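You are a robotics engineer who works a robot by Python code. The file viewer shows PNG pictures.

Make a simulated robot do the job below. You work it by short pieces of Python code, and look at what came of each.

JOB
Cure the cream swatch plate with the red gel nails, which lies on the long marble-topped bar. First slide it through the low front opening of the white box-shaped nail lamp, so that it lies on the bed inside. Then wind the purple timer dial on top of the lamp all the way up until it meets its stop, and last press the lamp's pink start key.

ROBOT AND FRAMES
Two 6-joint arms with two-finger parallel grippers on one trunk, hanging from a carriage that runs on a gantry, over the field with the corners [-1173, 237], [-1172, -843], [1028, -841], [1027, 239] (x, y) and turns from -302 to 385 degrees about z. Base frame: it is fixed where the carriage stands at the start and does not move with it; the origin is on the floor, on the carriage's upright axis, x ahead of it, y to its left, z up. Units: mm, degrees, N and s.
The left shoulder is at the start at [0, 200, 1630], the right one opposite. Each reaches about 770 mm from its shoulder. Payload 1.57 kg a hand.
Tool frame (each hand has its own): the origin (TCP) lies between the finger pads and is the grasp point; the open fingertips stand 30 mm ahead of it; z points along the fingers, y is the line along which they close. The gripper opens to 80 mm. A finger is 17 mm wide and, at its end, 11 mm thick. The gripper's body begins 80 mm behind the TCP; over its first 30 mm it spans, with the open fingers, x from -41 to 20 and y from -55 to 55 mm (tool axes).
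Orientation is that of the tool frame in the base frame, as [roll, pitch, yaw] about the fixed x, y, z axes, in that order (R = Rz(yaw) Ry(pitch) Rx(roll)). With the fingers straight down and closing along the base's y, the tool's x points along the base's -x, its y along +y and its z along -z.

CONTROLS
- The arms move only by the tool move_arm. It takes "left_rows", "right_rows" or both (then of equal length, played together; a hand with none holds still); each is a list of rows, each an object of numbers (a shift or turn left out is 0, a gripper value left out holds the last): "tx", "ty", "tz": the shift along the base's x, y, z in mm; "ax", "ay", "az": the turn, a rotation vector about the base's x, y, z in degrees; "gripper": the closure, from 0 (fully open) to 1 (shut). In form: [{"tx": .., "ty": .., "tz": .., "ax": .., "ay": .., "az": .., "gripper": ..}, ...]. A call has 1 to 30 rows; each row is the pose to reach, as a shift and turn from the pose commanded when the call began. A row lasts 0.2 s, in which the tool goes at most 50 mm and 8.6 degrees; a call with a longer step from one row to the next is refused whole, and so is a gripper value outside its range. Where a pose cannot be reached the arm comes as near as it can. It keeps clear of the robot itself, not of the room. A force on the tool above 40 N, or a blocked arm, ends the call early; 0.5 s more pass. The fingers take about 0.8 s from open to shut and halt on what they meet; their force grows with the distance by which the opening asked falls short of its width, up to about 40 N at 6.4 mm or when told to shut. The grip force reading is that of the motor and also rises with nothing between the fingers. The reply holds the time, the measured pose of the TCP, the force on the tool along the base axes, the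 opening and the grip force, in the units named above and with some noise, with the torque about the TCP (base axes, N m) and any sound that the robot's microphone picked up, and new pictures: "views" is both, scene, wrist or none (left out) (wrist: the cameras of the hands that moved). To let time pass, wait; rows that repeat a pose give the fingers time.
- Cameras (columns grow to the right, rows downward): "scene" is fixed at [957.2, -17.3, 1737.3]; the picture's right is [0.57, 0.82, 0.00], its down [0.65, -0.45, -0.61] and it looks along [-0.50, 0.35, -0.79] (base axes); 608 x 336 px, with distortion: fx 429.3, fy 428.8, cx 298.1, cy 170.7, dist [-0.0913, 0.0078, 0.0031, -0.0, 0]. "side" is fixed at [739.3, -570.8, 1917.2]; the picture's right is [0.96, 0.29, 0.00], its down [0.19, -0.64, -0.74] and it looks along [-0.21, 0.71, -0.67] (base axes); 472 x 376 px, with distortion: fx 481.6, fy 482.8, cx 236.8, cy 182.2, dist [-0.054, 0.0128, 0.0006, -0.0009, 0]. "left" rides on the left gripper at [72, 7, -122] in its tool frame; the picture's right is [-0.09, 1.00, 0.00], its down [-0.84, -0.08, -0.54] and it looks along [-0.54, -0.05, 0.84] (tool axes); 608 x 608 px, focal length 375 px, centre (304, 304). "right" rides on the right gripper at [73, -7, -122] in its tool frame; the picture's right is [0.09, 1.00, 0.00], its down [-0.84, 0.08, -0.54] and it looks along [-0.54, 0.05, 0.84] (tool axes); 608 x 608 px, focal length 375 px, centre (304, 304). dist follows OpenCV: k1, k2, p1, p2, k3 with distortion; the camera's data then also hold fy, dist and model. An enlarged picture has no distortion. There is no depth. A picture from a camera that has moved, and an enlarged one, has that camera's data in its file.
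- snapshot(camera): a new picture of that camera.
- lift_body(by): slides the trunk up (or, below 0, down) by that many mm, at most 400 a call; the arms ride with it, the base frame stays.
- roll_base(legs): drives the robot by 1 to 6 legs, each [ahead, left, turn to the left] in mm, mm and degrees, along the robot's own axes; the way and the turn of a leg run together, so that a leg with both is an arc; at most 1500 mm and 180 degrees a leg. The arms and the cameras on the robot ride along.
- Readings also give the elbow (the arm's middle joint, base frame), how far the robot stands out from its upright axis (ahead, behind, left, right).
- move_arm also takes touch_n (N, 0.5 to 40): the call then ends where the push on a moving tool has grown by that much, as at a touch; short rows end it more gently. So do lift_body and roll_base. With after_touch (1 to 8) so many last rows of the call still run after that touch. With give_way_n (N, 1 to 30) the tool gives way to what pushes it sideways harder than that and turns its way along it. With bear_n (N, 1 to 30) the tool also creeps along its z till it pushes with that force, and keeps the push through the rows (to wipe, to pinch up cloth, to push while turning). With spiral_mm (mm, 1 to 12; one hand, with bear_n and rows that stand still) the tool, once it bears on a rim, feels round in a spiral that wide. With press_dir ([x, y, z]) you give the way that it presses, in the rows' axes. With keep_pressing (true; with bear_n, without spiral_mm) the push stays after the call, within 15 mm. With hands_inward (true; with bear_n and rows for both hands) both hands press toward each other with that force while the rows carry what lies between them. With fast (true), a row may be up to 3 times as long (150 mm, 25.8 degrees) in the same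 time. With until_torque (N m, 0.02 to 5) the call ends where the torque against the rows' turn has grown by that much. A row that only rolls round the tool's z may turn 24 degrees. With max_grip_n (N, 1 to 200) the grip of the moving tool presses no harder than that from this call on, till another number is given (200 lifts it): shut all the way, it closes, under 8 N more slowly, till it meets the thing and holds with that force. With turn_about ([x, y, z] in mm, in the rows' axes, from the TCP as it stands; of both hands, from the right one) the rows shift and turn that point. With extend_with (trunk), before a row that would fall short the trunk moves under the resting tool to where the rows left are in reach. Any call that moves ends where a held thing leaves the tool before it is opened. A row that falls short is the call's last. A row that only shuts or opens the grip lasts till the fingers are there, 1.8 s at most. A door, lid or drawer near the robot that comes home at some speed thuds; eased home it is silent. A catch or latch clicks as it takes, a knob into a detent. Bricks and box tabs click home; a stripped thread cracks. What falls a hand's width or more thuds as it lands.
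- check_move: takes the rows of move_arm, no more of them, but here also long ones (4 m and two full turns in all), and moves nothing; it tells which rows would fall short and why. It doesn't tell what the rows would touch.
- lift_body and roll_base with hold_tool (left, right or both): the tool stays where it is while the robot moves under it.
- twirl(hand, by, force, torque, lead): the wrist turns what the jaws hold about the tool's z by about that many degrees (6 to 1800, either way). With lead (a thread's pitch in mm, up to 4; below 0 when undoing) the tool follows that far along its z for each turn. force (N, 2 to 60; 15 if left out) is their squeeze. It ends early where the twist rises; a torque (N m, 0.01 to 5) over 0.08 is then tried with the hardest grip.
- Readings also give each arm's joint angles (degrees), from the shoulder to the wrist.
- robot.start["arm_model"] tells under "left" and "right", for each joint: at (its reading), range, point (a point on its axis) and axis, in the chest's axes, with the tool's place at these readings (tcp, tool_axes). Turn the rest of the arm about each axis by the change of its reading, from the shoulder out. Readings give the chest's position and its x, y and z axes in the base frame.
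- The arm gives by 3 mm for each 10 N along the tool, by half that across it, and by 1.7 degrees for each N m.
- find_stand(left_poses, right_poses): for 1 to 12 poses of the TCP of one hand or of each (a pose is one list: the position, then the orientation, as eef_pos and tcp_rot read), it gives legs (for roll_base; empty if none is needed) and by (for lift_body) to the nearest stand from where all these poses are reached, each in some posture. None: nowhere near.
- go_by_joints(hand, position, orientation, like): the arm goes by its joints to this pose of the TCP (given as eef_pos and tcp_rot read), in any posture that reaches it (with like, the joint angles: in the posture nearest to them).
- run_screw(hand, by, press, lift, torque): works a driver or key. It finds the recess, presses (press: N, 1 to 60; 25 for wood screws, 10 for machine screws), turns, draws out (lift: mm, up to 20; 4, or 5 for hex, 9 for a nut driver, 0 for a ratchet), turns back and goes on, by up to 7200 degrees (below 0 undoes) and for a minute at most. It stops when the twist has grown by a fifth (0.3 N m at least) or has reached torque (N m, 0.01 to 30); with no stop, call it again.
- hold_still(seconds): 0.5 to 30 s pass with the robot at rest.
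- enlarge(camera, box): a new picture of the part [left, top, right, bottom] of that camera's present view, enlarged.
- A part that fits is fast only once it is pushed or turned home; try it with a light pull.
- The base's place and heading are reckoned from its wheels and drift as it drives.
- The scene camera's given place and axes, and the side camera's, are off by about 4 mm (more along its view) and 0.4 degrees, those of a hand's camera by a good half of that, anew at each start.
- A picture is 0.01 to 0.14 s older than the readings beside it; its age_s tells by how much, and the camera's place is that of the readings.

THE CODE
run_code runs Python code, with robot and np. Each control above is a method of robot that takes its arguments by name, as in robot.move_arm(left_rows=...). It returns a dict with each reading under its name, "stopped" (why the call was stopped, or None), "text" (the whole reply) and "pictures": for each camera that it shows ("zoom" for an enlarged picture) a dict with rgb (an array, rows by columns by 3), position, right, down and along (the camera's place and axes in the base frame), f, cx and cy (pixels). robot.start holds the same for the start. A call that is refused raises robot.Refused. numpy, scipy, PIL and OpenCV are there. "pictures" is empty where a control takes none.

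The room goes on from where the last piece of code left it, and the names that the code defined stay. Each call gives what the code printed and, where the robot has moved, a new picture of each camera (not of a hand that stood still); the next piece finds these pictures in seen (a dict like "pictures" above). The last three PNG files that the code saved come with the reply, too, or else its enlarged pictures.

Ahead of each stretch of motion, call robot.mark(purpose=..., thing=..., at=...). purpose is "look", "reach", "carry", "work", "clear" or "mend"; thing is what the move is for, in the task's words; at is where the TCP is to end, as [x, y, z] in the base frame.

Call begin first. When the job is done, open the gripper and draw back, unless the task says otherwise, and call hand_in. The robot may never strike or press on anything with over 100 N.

Request:
begin()

```text
The code runs in /workdir/runs/start0.
time: 0.0
left_eef_pos: [321.5, 200.7, 1000.2]
left_tcp_rot: [179.9, 28.7, -179.9]
left_wrist_force: [0.6, 0.2, 0.1]
left_wrist_torque: [0.0, 0.03, -0.01]
left_gripper_width: 79.6
left_gripper_force: 0.0
left_joint angles: [0.0, -3.9, 0.0, 69.4, 0.0, -36.9, 0.0]
left_elbow: [13.3, 203.2, 1322.7]
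right_eef_pos: [273.7, 31.8, 1000.6]
right_tcp_rot: [179.9, -0.1, 179.9]
right_wrist_force: [-0.8, 0.0, -0.1]
right_wrist_torque: [-0.01, 0.02, -0.01]
right_gripper_width: 79.9
right_gripper_force: 0.1
right_joint angles: [-40.3, 31.0, 0.0, 24.0, 0.0, -55.0, 40.3]
right_elbow: [143.5, -79.2, 1387.9]
trunk travel left (down, up): [-629.0, 7.0]
robot x, y, heading: [0.5, 0.5, -0.1]
stands out: [343.0, 94.0, 263.0, 289.0]
chest position: [0.1, 0.7, 1630.3]
chest axes: [[1.0, 0.0, 0.0], [0.0, 1.0, 0.0], [0.0, 0.0, 1.0]]
at 0 s; pictures: scene, right, left, side
```

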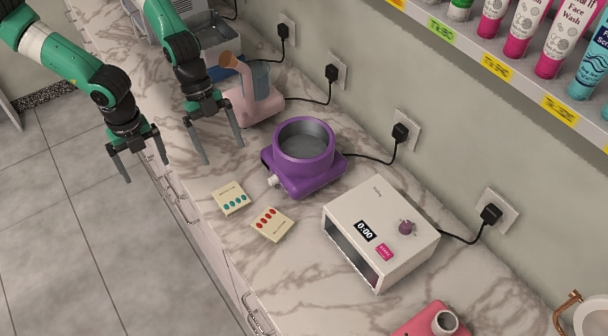

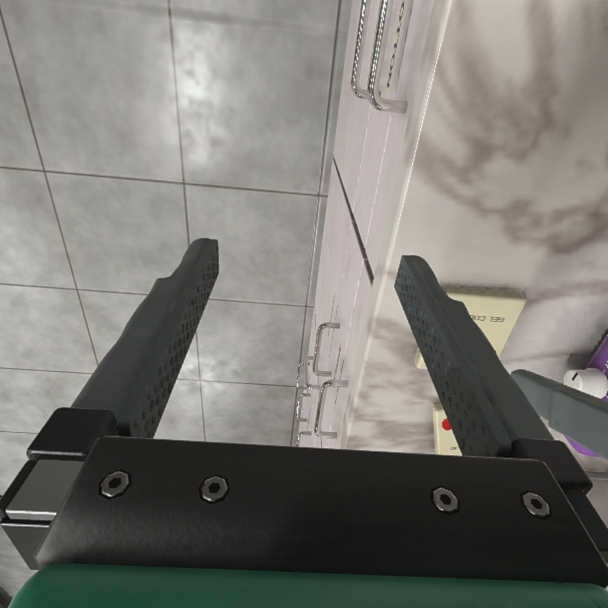

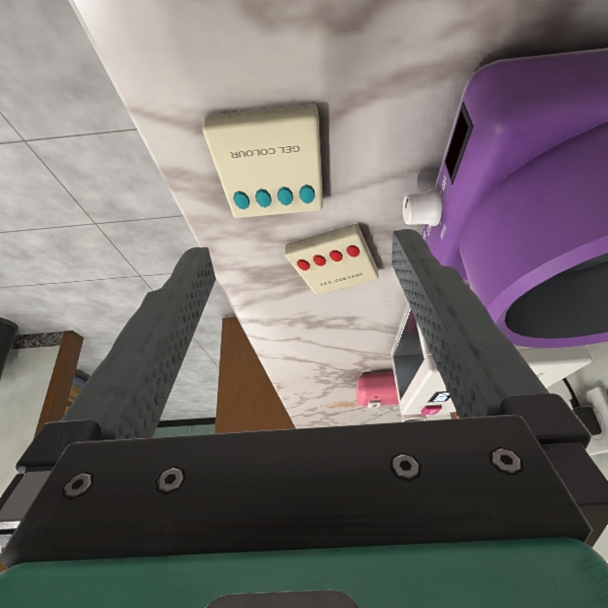

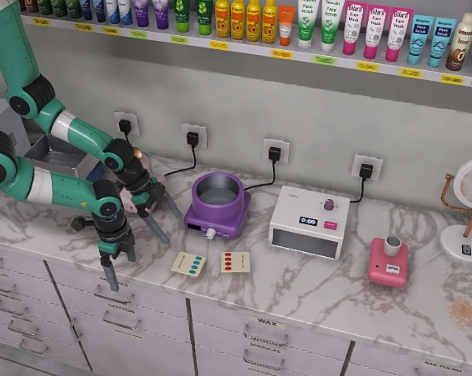

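```python
import json, pprint
from PIL import Image
S=robot.start
print(S.keys())
pprint.pprint(S['arm_model'])
for k,p in S['pictures'].items():
    print(k,{a:(b if a!='rgb' else b.shape) for a,b in p.items()})
z1=robot.enlarge(camera='scene',box=[310,165,450,305])
z2=robot.enlarge(camera='side',box=[260,175,360,275])
z3=robot.enlarge(camera='scene',box=[200,165,310,255])
for z in (z1,z2,z3):
    p=z['pictures']['zoom'];print({a:(b if a!='rgb' else b.shape) for a,b in p.items()})
```

```text
dict_keys(['stopped', 'text', 'time', 'left_eef_pos', 'left_tcp_rot', 'left_wrist_force', 'left_wrist_torque', 'left_gripper_width', 'left_gripper_force', 'left_joint angles', 'left_elbow', 'right_eef_pos', 'right_tcp_rot', 'right_wrist_force', 'right_wrist_torque', 'right_gripper_width', 'right_gripper_force', 'right_joint angles', 'right_elbow', 'trunk travel left (down, up)', 'robot x, y, heading', 'stands out', 'chest position', 'chest axes', 'pictures', 'arm_model'])
{'left': {'at': [0.01, -3.88, 0.0, 69.39, 0.04, -36.85, -0.05],
          'axis': [[0.0, 0.0, 1.0],
                   [0.0003, -1.0, 0.0],
                   [0.0, 0.0, 0.0],
                   [0.0003, -1.0, 0.0],
                   [-0.91, -0.0002, 0.4146],
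                   [0.0006, -1.0, 0.0007],
                   [-0.4795, 0.0003, 0.8775]],
          'point': [[0.0, 199.6, 95.2],
                    [0.0, 199.6, 0.0],
                    [-6.1, 199.6, -90.6],
                    [12.8, 199.6, -304.4],
                    [67.4, 199.6, -366.1],
                    [212.9, 199.6, -432.3],
                    [246.5, 199.6, -493.8]],
          'range': [[-107.0, 107.0],
                    [-66.0, 124.0],
                    [0.0, 0.0],
                    [2.0, 147.0],
                    [-164.0, 164.0],
                    [-55.0, 115.0],
                    [-172.0, 172.0]],
          'slides': [False, False, False, False, False, False, False],
          'tcp': [320.8, 199.5, -629.8],
          'tool_axes': [[-0.8775, 0.0, -0.4795],
                        [0.0002, 1.0, -0.0003],
                        [0.4795, -0.0003, -0.8775]]},
 'right': {'at': [-40.31, 31.02, 0.0, 23.98, 0.0, -55.0, 40.31],
           'axis': [[0.0, 0.0, -1.0],
                    [0.6469, -0.7626, 0.0],
                    [0.0, 0.0, 0.0],
                    [0.6469, -0.7626, 0.0],
                    [0.6247, 0.5299, -0.5735],
                    [0.6469, -0.7626, 0.0],
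                    [0.0001, 0.0, -1.0]],
           'point': [[0.0, -199.6, 95.2],
                     [0.0, -199.6, 0.0],
                     [35.7, -169.3, -77.9],
                     [140.9, -80.1, -242.3],
                     [173.3, -52.6, -312.9],
                     [273.2, 32.1, -404.5],
                     [273.2, 32.1, -474.5]],
           'range': [[-107.0, 107.0],
                     [-66.0, 124.0],
                     [0.0, 0.0],
                     [2.0, 147.0],
                     [-164.0, 164.0],
                     [-55.0, 115.0],
                     [-172.0, 172.0]],
           'slides': [False, False, False, False, False, False, False],
           'tcp': [273.2, 32.1, -629.5],
           'tool_axes': [[-1.0, 0.0, -0.0001],
                         [0.0, 1.0, 0.0],
                         [0.0001, 0.0, -1.0]]}}
scene {'position': array([ 957.2,  -17.3, 1737.3]), 'right': array([0.5707, 0.8212, 0.    ]), 'down': array([ 0.6522, -0.4532, -0.6077]), 'along': array([-0.499 ,  0.3468, -0.7942]), 'f': 429.3, 'cx': 298.1, 'cy': 170.7, 'fy': 428.8, 'dist': array([-0.0913,  0.0078,  0.0031, -0.    ,  0.    ]), 'model': 'radial', 'age_s': 0.043, 'rgb': (336, 608, 3)}
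right {'position': array([ 202.4,   23.8, 1122.5]), 'right': array([-0.0928,  0.9956,  0.0013]), 'down': array([0.8377, 0.0773, 0.5407]), 'along': array([ 0.5383,  0.0514, -0.8412]), 'f': 375.2, 'cx': 304.0, 'cy': 304.0, 'age_s': 0.039, 'rgb': (608, 608, 3)}
left {'position': array([ 197.5,  205.9, 1072.6]), 'right': array([0.0805, 0.9958, 0.0427]), 'down': array([ 0.473 , -0.0758,  0.8778]), 'along': array([ 0.8774, -0.0505, -0.4772]), 'f': 375.2, 'cx': 304.0, 'cy': 304.0, 'age_s': 0.039, 'rgb': (608, 608, 3)}
side {'position': array([ 739.3, -570.8, 1917.2]), 'right': array([0.9573, 0.289 , 0.    ]), 'down': array([ 0.1943, -0.6434, -0.7405]), 'along': array([-0.214 ,  0.7089, -0.6721]), 'f': 481.6, 'cx': 236.8, 'cy': 182.2, 'fy': 482.8, 'dist': array([-0.054 ,  0.0128,  0.0006, -0.0009,  0.    ]), 'model': 'radial', 'age_s': 0.039, 'rgb': (376, 472, 3)}
{'position': array([ 957.2,  -17.3, 1737.3]), 'right': array([0.5707, 0.8212, 0.    ]), 'down': array([ 0.6522, -0.4532, -0.6077]), 'along': array([-0.499 ,  0.3468, -0.7942]), 'f': 1001.4, 'cx': 109.4, 'cy': 13.9, 'age_s': 0.043, 'rgb': (333, 608, 3)}
{'position': array([ 739.3, -570.8, 1917.2]), 'right': array([0.9573, 0.289 , 0.    ]), 'down': array([ 0.1943, -0.6434, -0.7405]), 'along': array([-0.214 ,  0.7089, -0.6721]), 'f': 1807.0, 'cx': -40.1, 'cy': 27.0, 'age_s': 0.039, 'rgb': (376, 472, 3)}
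{'position': array([ 957.2,  -17.3, 1737.3]), 'right': array([0.5707, 0.8212, 0.    ]), 'down': array([ 0.6522, -0.4532, -0.6077]), 'along': array([-0.499 ,  0.3468, -0.7942]), 'f': 1576.2, 'cx': 463.4, 'cy': 21.3, 'age_s': 0.043, 'rgb': (333, 608, 3)}
at 0 s; pictures: 002_zoom.png, 003_zoom.png, 004_zoom.png
```

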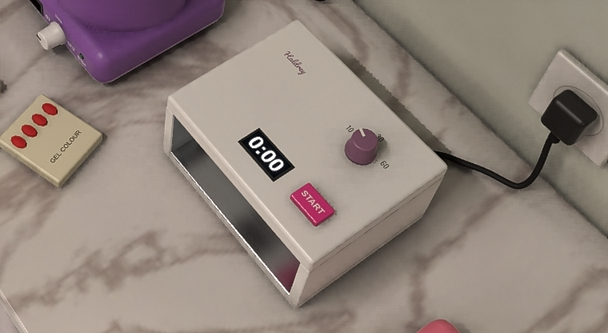

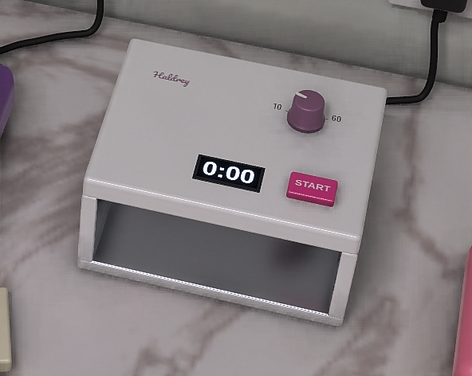

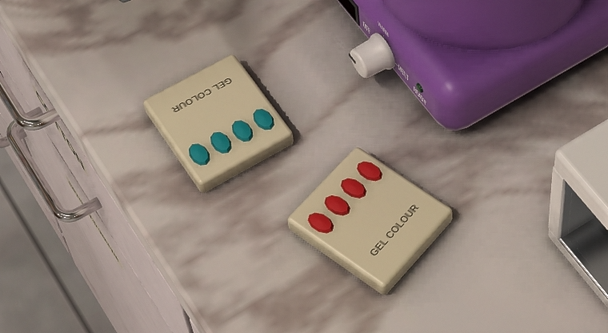

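```python
import cv2
def ray(p,u,v):
    if 'dist' in p and p['dist'] is not None:
        K=np.array([[p['f'],0,p['cx']],[0,p.get('fy',p['f']),p['cy']],[0,0,1]])
        x,y=cv2.undistortPoints(np.array([[[u,v]]],float),K,np.array(p['dist']))[0,0]
    else:
        x=(u-p['cx'])/p['f'];y=(v-p['cy'])/p.get('fy',p['f'])
    d=x*np.array(p['right'])+y*np.array(p['down'])+np.array(p['along'])
    return np.array(p['position'],float),d/np.linalg.norm(d)
def tri(*obs):
    A=np.zeros((3,3));b=np.zeros(3);rs=[]
    for p,u,v in obs:
        o,d=ray(p,u,v);M=np.eye(3)-np.outer(d,d);A+=M;b+=M@o;rs.append((o,M))
    X=np.linalg.solve(A,b)
    return X.round(1),[round(float(np.linalg.norm(M@(X-o))),1) for o,M in rs]
def onz(p,u,v,z):
    o,d=ray(p,u,v);return (o+d*(z-o[2])/d[2]).round(1)
def proj(p,X):
    d=np.array(X,float)-p['position'];x=d@p['right'];y=d@p['down'];z=d@p['along']
    x/=z;y/=z
    if 'dist' in p:
        k1,k2,p1,p2,k3=p['dist'];r=x*x+y*y;s=1+k1*r+k2*r*r+k3*r**3
        x,y=x*s+2*p1*x*y+p2*(r+2*x*x),y*s+p1*(r+2*y*y)+2*p2*x*y
    return np.array([p['cx']+p['f']*x,p['cy']+p.get('fy',p['f'])*y])
def zoom(cam,box):
    return robot.enlarge(camera=cam,box=box)['pictures']['zoom']
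def save(p,name,s=2,grid=False):
    im=Image.fromarray(p['rgb'].astype(np.uint8));im=im.resize((im.width*s,im.height*s),Image.LANCZOS);im.save(name)
A1=zoom('scene',[300,168,520,300])
A2=zoom('side',[260,178,360,268])
A3=zoom('side',[168,230,258,295])
save(A1,'a1.png');save(A2,'a2.png');save(A3,'a3.png')
```

```text
at 0 s; pictures: a1.png, a2.png, a3.png
```

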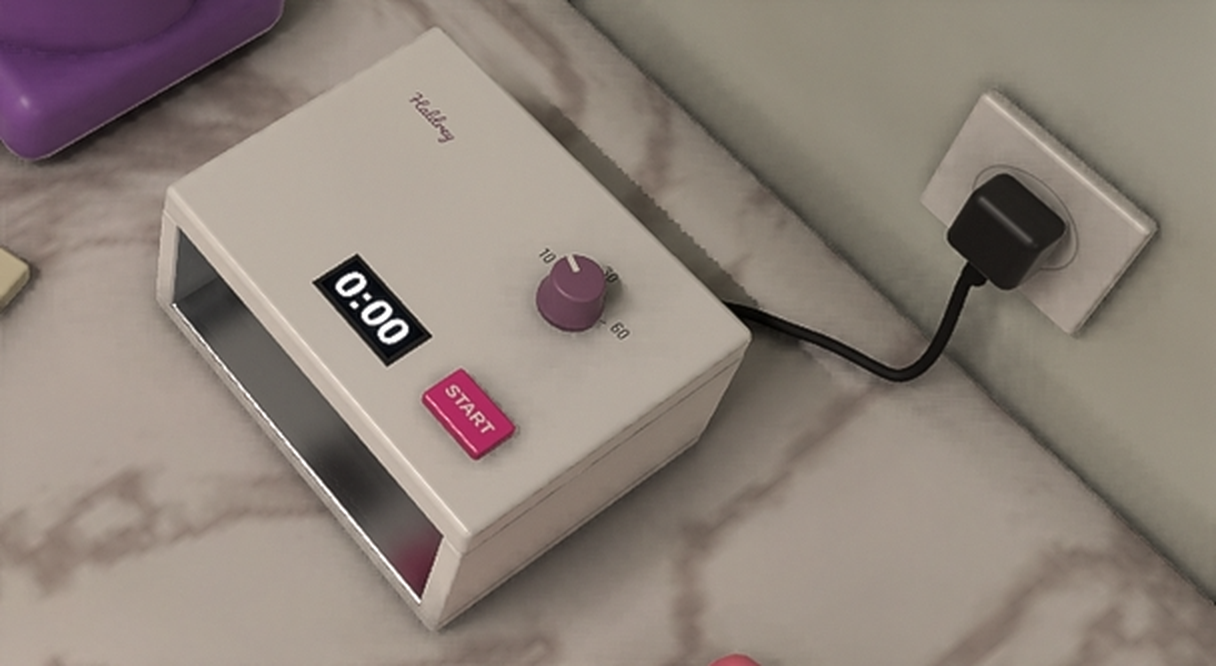

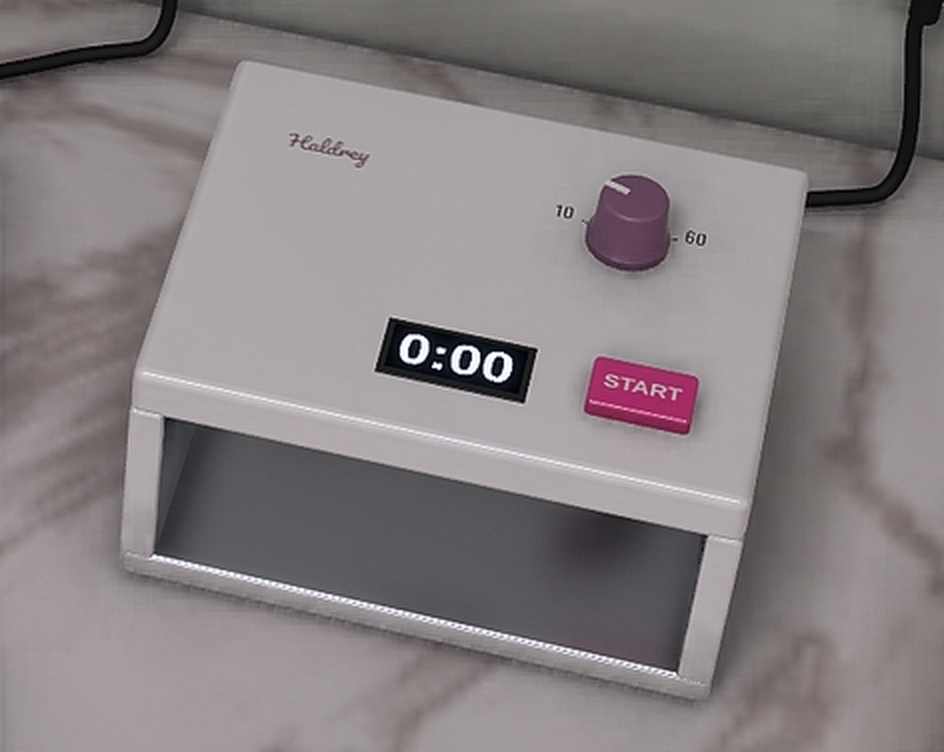

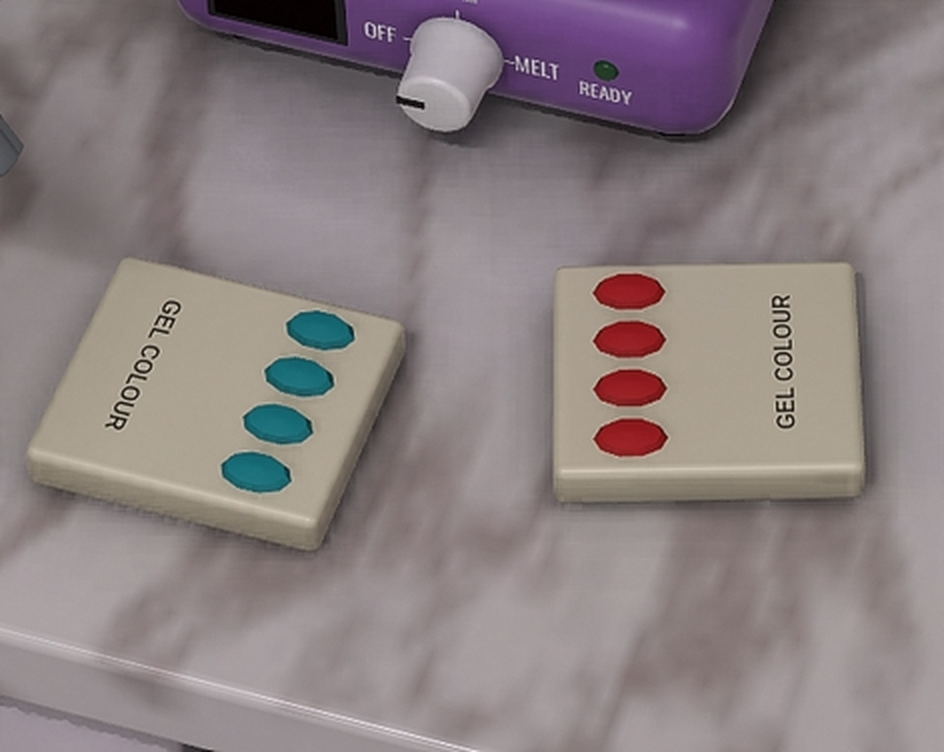

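```python
def T2(n,a,b,pa=A1,pb=A2,s=2):
    r=tri((pa,(a[0]+.5)/s-.5,(a[1]+.5)/s-.5),(pb,(b[0]+.5)/s-.5,(b[1]+.5)/s-.5));print(n,r);return r[0]
T2('top FL',(168,187),(135,372))
T2('top FR',(469,538),(747,500))
T2('top BL',(435,27),(240,61))
T2('top BR',(751,334),(808,172))
T2('bot FL',(157,301),(121,569))
T2('bot FR',(435,631),(708,699))
T2('open TL',(177,223),(164,416))
T2('open TR',(442,535),(706,537))
T2('open BL',(172,303),(154,555))
T2('open BR',(421,600),(679,673))
T2('dial top',(579,277),(635,198))
T2('dial mark in',(577,270),(629,192))
T2('start',(468,411),(643,387))
T2('disp',(372,309),(456,360))
A4=zoom('scene',[205,172,305,248]);save(A4,'a4.png')
A5=zoom('left',[190,80,430,320]);save(A5,'a5.png')
A6=zoom('left',[350,290,490,430]);save(A6,'a6.png')
```

```text
top FL (array([566.6, 321.6, 943.2]), [3.0, 3.0])
top FR (array([768.6, 319.6, 947.3]), [4.5, 4.5])
top BL (array([565.8, 481.8, 941.1]), [3.1, 3.1])
top BR (array([768. , 483.1, 941.3]), [3.3, 3.3])
bot FL (array([567.3, 320. , 844.7]), [3.7, 3.7])
bot FR (array([769.8, 320.2, 847.5]), [3.7, 3.7])
open TL (array([577.5, 319.5, 928.2]), [2.5, 2.5])
open TR (array([757.7, 319.2, 927.3]), [3.4, 3.4])
open BL (array([577.9, 320.6, 856. ]), [3.0, 3.0])
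open BR (array([758.3, 320.5, 857.3]), [3.2, 3.2])
dial top (array([712.8, 428.8, 964.4]), [3.0, 3.0])
dial mark in (array([710.4, 429.5, 965.9]), [2.9, 2.9])
start (array([728.9, 353.8, 952.9]), [3.7, 3.7])
disp (array([667.4, 355.6, 945.3]), [3.2, 3.2])
at 0 s; pictures: a4.png, a5.png, a6.png
```

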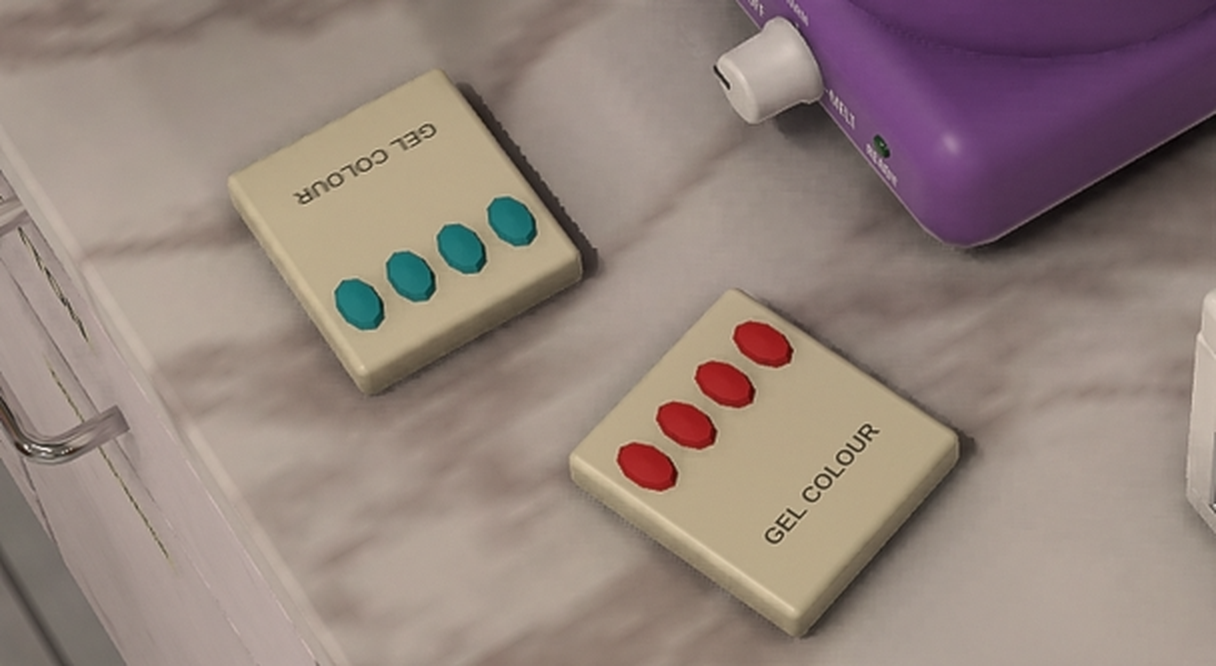

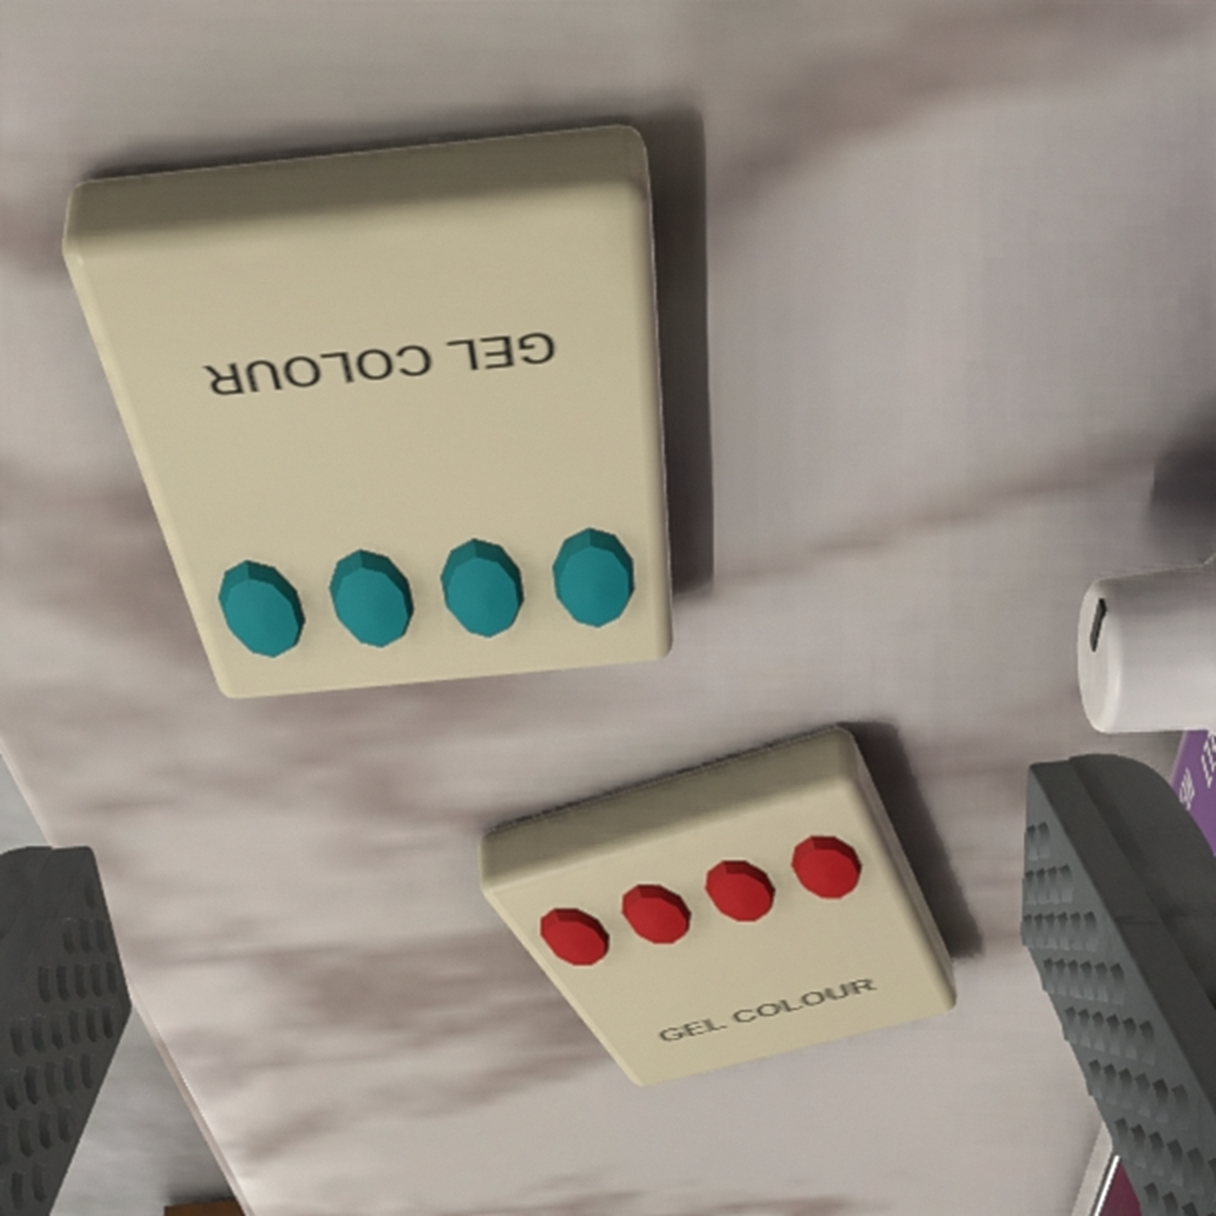

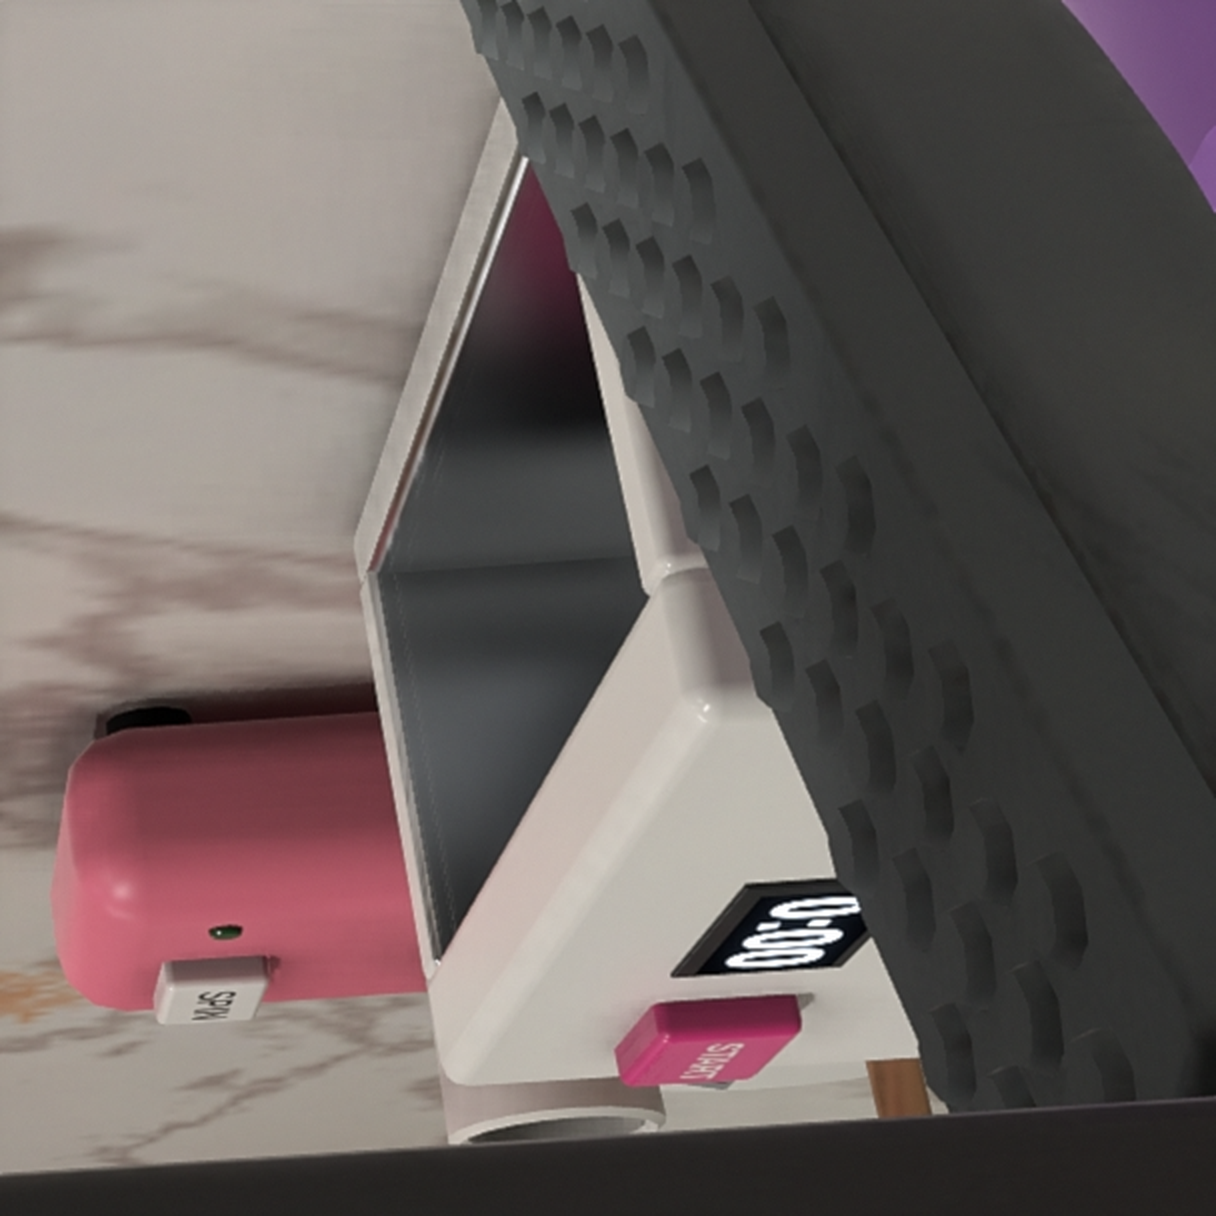

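```python
def px(a,s=2): return ((a[0]+.5)/s-.5,(a[1]+.5)/s-.5)
obs={}
def add(n,*l):
    obs.setdefault(n,[]).extend([(c,p,*px(a)) for c,p,a in l])
add('r1',('scene',A4,(763,343)),('side',A3,(629,290)),('left',A5,(826,868)))
add('r2',('scene',A4,(725,383)),('side',A3,(629,338)),('left',A5,(740,892)))
add('r3',('scene',A4,(686,423)),('side',A3,(629,386)),('left',A5,(656,915)))
add('r4',('scene',A4,(647,465)),('side',A3,(630,436)),('left',A5,(574,938)))
add('t1',('scene',A4,(511,220)),('side',A3,(320,329)),('left',A5,(594,580)))
add('t2',('scene',A4,(461,247)),('side',A3,(299,376)),('left',A5,(482,590)))
add('t3',('scene',A4,(410,275)),('side',A3,(278,423)),('left',A5,(371,600)))
add('t4',('scene',A4,(359,303)),('side',A3,(256,471)),('left',A5,(261,611)))
add('knob',('scene',A4,(733,89)),('side',A3,(429,104)),('left',A5,(1095,655)))
for n,a,b in [('topFL',(168,187),(135,372)),('topFR',(469,538),(747,500)),('topBL',(435,27),(240,61)),('topBR',(751,334),(808,172)),('botFL',(157,301),(121,569)),('botFR',(435,631),(708,699)),('oTL',(177,223),(164,416)),('oTR',(442,535),(706,537)),('oBL',(172,303),(154,555)),('oBR',(421,600),(679,673)),('dial',(579,277),(635,198)),('start',(468,411),(643,387)),('disp',(372,309),(456,360))]:
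    add(n,('scene',A1,a),('side',A2,b))
add('oBR',('left',A6,(378,572)))
add('oTR',('left',A6,(440,960)))
add('botFR',('left',A6,(356,540)))
add('topFL',('left',A6,(700,712)))
add('topFR',('left',A6,(447,1078)))
for n,l in obs.items(): print(n,tri(*[o[1:] for o in l]))
from scipy.optimize import least_squares
from scipy.spatial.transform import Rotation as Rot
def corr(p,c):
    q=dict(p);R=Rot.from_rotvec(np.radians(c[3:6])).as_matrix()
    q['position']=np.array(p['position'])+c[:3]
    for k in('right','down','along'): q[k]=R@np.array(p[k])
    return q
def bundle(obs,sig):
    cams=list(sig);names=list(obs)
    X0=np.concatenate([np.zeros(6*len(cams))]+[tri(*[o[1:] for o in obs[n]])[0] for n in names])
    def f(x):
        r=[]
        for i,c in enumerate(cams):
            r+=list(x[6*i:6*i+3]/sig[c][0])+list(x[6*i+3:6*i+6]/sig[c][1])
        for j,n in enumerate(names):
            X=x[6*len(cams)+3*j:][:3]
            for c,p,u,v in obs[n]:
                i=cams.index(c);q=corr(p,x[6*i:6*i+6])
                d=np.linalg.norm(X-q['position'])
                r+=list((proj(q,X)-[u,v])/p['f']*d/0.6)
        return np.array(r)
    s=least_squares(f,X0,loss='soft_l1')
    C={c:s.x[6*i:6*i+6] for i,c in enumerate(cams)}
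    P={n:s.x[6*len(cams)+3*j:][:3].round(1) for j,n in enumerate(names)}
    return C,P,s
sig={'scene':(3,.3),'side':(3,.3),'left':(1.7,.2)}
C,P,s=bundle(obs,sig)
print({k:v.round(2) for k,v in C.items()},s.cost)
for n in P: print(n,P[n])
```

```text
r1 (array([473.6, 239.2, 872. ]), [5.1, 4.6, 3.0])
r2 (array([478.5, 223.8, 872.2]), [5.2, 4.6, 2.9])
r3 (array([483.2, 208.5, 872.4]), [5.2, 4.4, 3.0])
r4 (array([488.3, 193.1, 872.5]), [5.2, 4.3, 3.0])
t1 (array([399.4, 203.3, 871.8]), [5.1, 4.3, 2.9])
t2 (array([399.4, 187.2, 871.9]), [5.2, 4.1, 3.0])
t3 (array([399.4, 171.1, 872. ]), [5.1, 4.0, 3.0])
t4 (array([399.4, 155.1, 872.1]), [5.2, 3.9, 3.0])
knob (array([406.7, 273.1, 887.3]), [5.0, 4.9, 2.8])
topFL (array([571.8, 311.3, 957.3]), [5.1, 5.0, 2.6])
topFR (array([770.1, 311.3, 957.8]), [5.2, 5.6, 2.8])
topBL (array([565.8, 481.8, 941.1]), [3.1, 3.1])
topBR (array([768. , 483.1, 941.3]), [3.3, 3.3])
botFL (array([567.3, 320. , 844.7]), [3.7, 3.7])
botFR (array([771.3, 311.2, 860.1]), [5.0, 4.9, 3.0])
oTL (array([577.5, 319.5, 928.2]), [2.5, 2.5])
oTR (array([759.4, 310.5, 939.7]), [4.6, 4.7, 1.9])
oBL (array([577.9, 320.6, 856. ]), [3.0, 3.0])
oBR (array([760. , 311.6, 870.2]), [4.6, 4.5, 2.4])
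dial (array([712.8, 428.8, 964.4]), [3.0, 3.0])
start (array([728.9, 353.8, 952.9]), [3.7, 3.7])
disp (array([667.4, 355.6, 945.3]), [3.2, 3.2])
{'scene': array([-2.85, -1.04, -0.26, -0.14,  0.18,  0.16]), 'side': array([ 0.99, -0.68,  0.44, -0.06, -0.05, -0.08]), 'left': array([ 0.37,  0.55, -0.06,  0.01,  0.01,  0.04])} 9.025688027420397
r1 [472.6 236.9 873.5]
r2 [477.5 221.7 873.6]
r3 [482.2 206.4 873.8]
r4 [487.3 191.1 873.8]
t1 [398.7 201.1 873.5]
t2 [398.7 185.1 873.5]
t3 [398.7 169.  873.5]
t4 [398.8 153.  873.6]
knob [405.8 270.5 889.1]
topFL [570.4 309.1 958.1]
topFR [768.5 309.3 957.8]
topBL [569.9 465.2 957.1]
topBR [768.3 466.8 957.2]
botFL [570.3 308.3 859.6]
botFR [769.6 309.2 860.7]
oTL [580.6 307.8 941.8]
oTR [757.8 308.5 940.2]
oBL [580.8 308.9 870.7]
oBR [758.3 309.5 870.9]
dial [714.  414.2 979. ]
start [729.6 341.8 966. ]
disp [669.1 343.3 958.9]
at 0 s; pictures: none, as the robot has not moved
```

```python
cs=lambda p:corr(p,C['scene']);cd=lambda p:corr(p,C['side']);cl=lambda p:corr(p,C['left'])
for z in (870,872,874):
  print(z)
  print(' side',[onz(cd(A3),*px(a),z) for a in [(556,267),(854,262),(862,466),(555,469)]])
  print(' scene',[onz(cs(A4),*px(a),z) for a in [(735,287),(960,433),(799,615),(568,458)]])
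  print(' left',[onz(cl(A5),*px(a),z) for a in [(862,778),(957,1006),(640,1087),(479,890)]])
print('bottoms')
for z in (858,860,862):
  print(z,[onz(cd(A3),*px(a),z) for a in [(861,497),(555,501)]],[onz(cl(A5),*px(a),z) for a in [(848,725),(480,835)]],[onz(cs(A4),*px(a),z) for a in [(958,457),(799,638),(570,480)]])
print('counter edge',[onz(cd(A3),*px(a),860) for a in [(0,630),(470,750)]])
print('wax',[onz(cd(A3),*px(a),865) for a in [(180,18),(690,135),(735,100)]])
save(S['pictures']['side'],'side.png',3);save(S['pictures']['scene'],'scene.png',2)
```

```text
870
 side [array([450.7, 241.6, 870. ]), array([526.3, 266.2, 870. ]), array([546.4, 201.9, 870. ]), array([471.1, 178.3, 870. ])]
 scene [array([451. , 241.4, 870. ]), array([524.8, 266.2, 870. ]), array([546., 201., 870.]), array([471.5, 175.8, 870. ])]
 left [array([452.8, 242.5, 870. ]), array([527.8, 265.4, 870. ]), array([550.7, 200.2, 870. ]), array([475.3, 175. , 870. ])]
872
 side [array([451.2, 240.1, 872. ]), array([526.7, 264.6, 872. ]), array([546.8, 200.5, 872. ]), array([471.6, 176.9, 872. ])]
 scene [array([452.2, 240.8, 872. ]), array([525.8, 265.5, 872. ]), array([546.9, 200.5, 872. ]), array([472.6, 175.3, 872. ])]
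 left [array([450.3, 242.1, 872. ]), array([524.6, 264.8, 872. ]), array([547.2, 200.2, 872. ]), array([472.6, 175.3, 872. ])]
874
 side [array([451.8, 238.5, 874. ]), array([527.1, 263. , 874. ]), array([547.1, 199. , 874. ]), array([472.1, 175.4, 874. ])]
 scene [array([453.3, 240.2, 874. ]), array([526.8, 264.8, 874. ]), array([547.9, 200. , 874. ]), array([473.7, 174.9, 874. ])]
 left [array([447.7, 241.8, 874. ]), array([521.3, 264.2, 874. ]), array([543.7, 200.3, 874. ]), array([469.8, 175.7, 874. ])]
bottoms
858 [array([546.6, 201.2, 858. ]), array([471.2, 177.2, 858. ])] [array([453.3, 241.5, 858. ]), array([475. , 175.5, 858. ])] [array([524.7, 265.4, 858. ]), array([546. , 200.4, 858. ]), array([471. , 175.4, 858. ])]
860 [array([546.9, 199.7, 860. ]), array([471.7, 175.8, 860. ])] [array([450.9, 241.2, 860. ]), array([472.4, 175.8, 860. ])] [array([525.7, 264.8, 860. ]), array([546.9, 199.9, 860. ]), array([472.1, 175. , 860. ])]
862 [array([547.3, 198.3, 862. ]), array([472.2, 174.4, 862. ])] [array([448.5, 240.8, 862. ]), array([469.8, 176.1, 862. ])] [array([526.7, 264.1, 862. ]), array([547.8, 199.4, 862. ]), array([473.2, 174.5, 862. ])]
counter edge [array([350.2,  97.5, 860. ]), array([475.1,  98. , 860. ])]
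wax [array([320.2, 300.3, 865. ]), array([470.1, 300.3, 865. ]), array([478.3, 316.1, 865. ])]
at 0 s; pictures: side.png, scene.png
```

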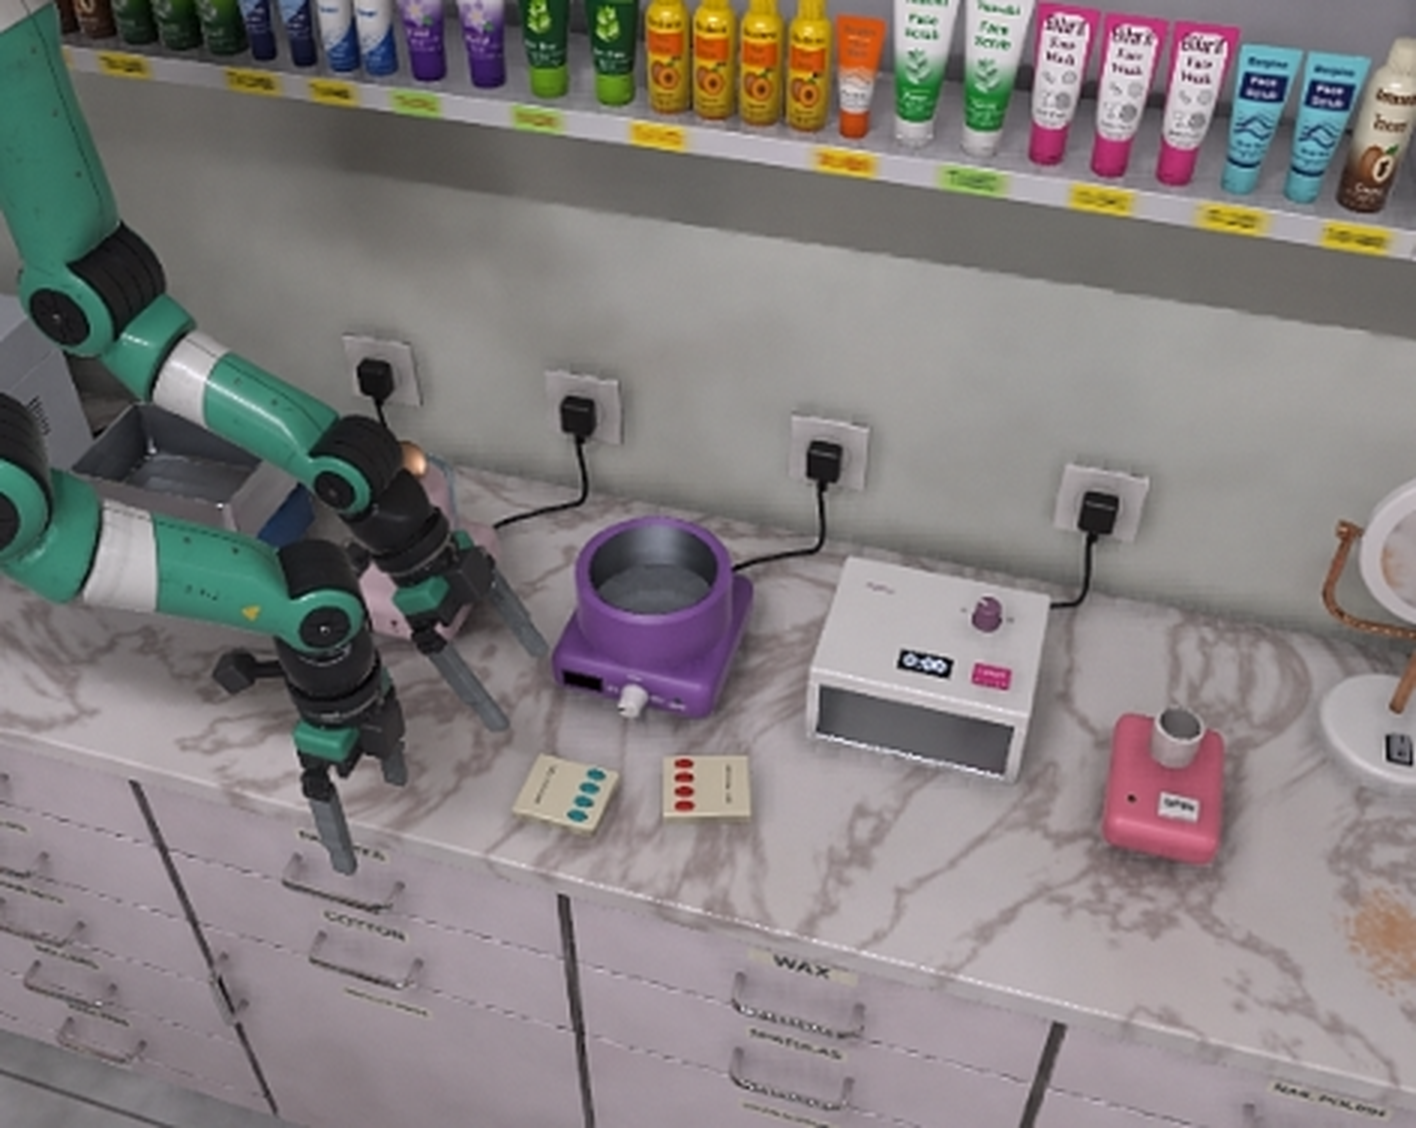

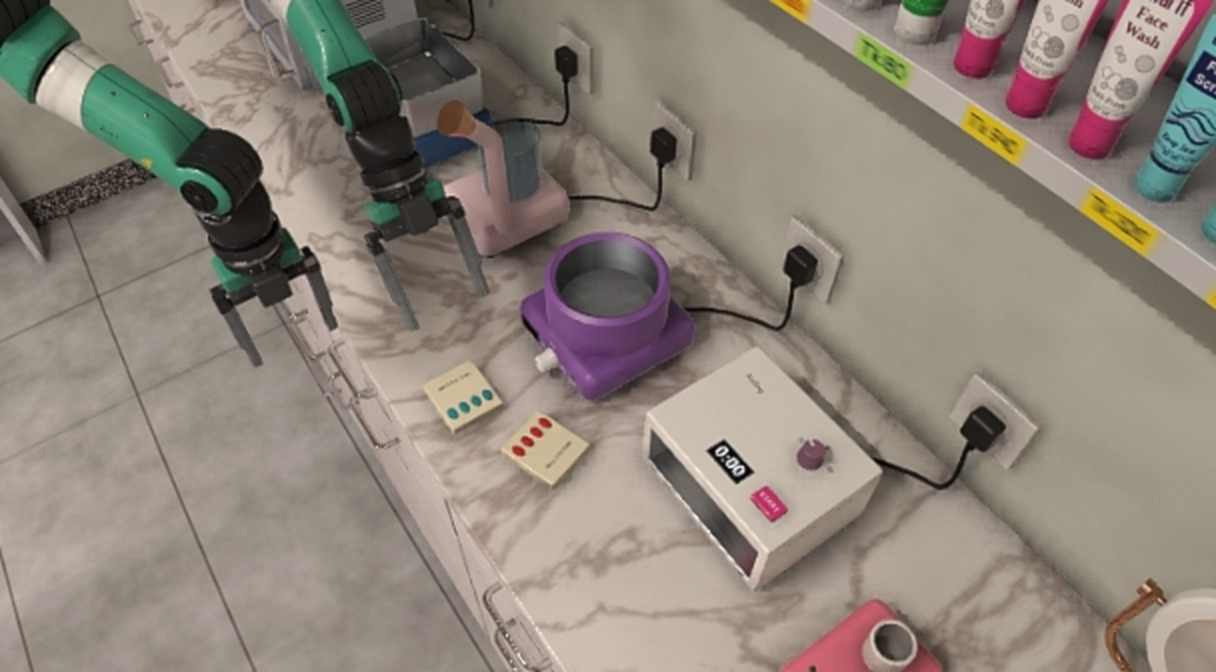

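```python
SC=cs(S['pictures']['scene']);SD=cd(S['pictures']['side'])
def T3(n,a,b): print(n,tri((SC,*px(a,2)),(SD,*px(b,3))))
T3('tag green',(882,58),(972,183))
T3('tag y1',(992,135),(1101,203))
T3('tag y2',(1118,222),(1232,222))
T3('socket lamp TL',(981,374),(1068,464))
T3('steamer nozzle',(455,117),(410,458))
T3('wax rim centre',(607,275),(655,567))
T3('spin cup',(890,642),(1179,722))
G1=zoom('side',[60,170,170,300]);G2=zoom('scene',[90,60,260,195]);G3=zoom('side',[105,145,195,250])
save(G1,'g1.png');save(G2,'g2.png');save(G3,'g3.png')
```

```text
tag green (array([ 643.9,  436.6, 1390.1]), [2.2, 2.2])
tag y1 (array([ 741.2,  438. , 1387.8]), [1.6, 1.6])
tag y2 (array([ 836.9,  439.8, 1387.2]), [1.4, 1.4])
socket lamp TL (array([ 760.1,  604.9, 1010.6]), [0.0, 0.0])
steamer nozzle (array([ 202.5,  300.6, 1121.7]), [1.0, 1.0])
wax rim centre (array([399.8, 376.2, 978.7]), [0.9, 0.9])
spin cup (array([897.5, 347. , 950. ]), [0.8, 0.8])
at 0 s; pictures: g1.png, g2.png, g3.png
```

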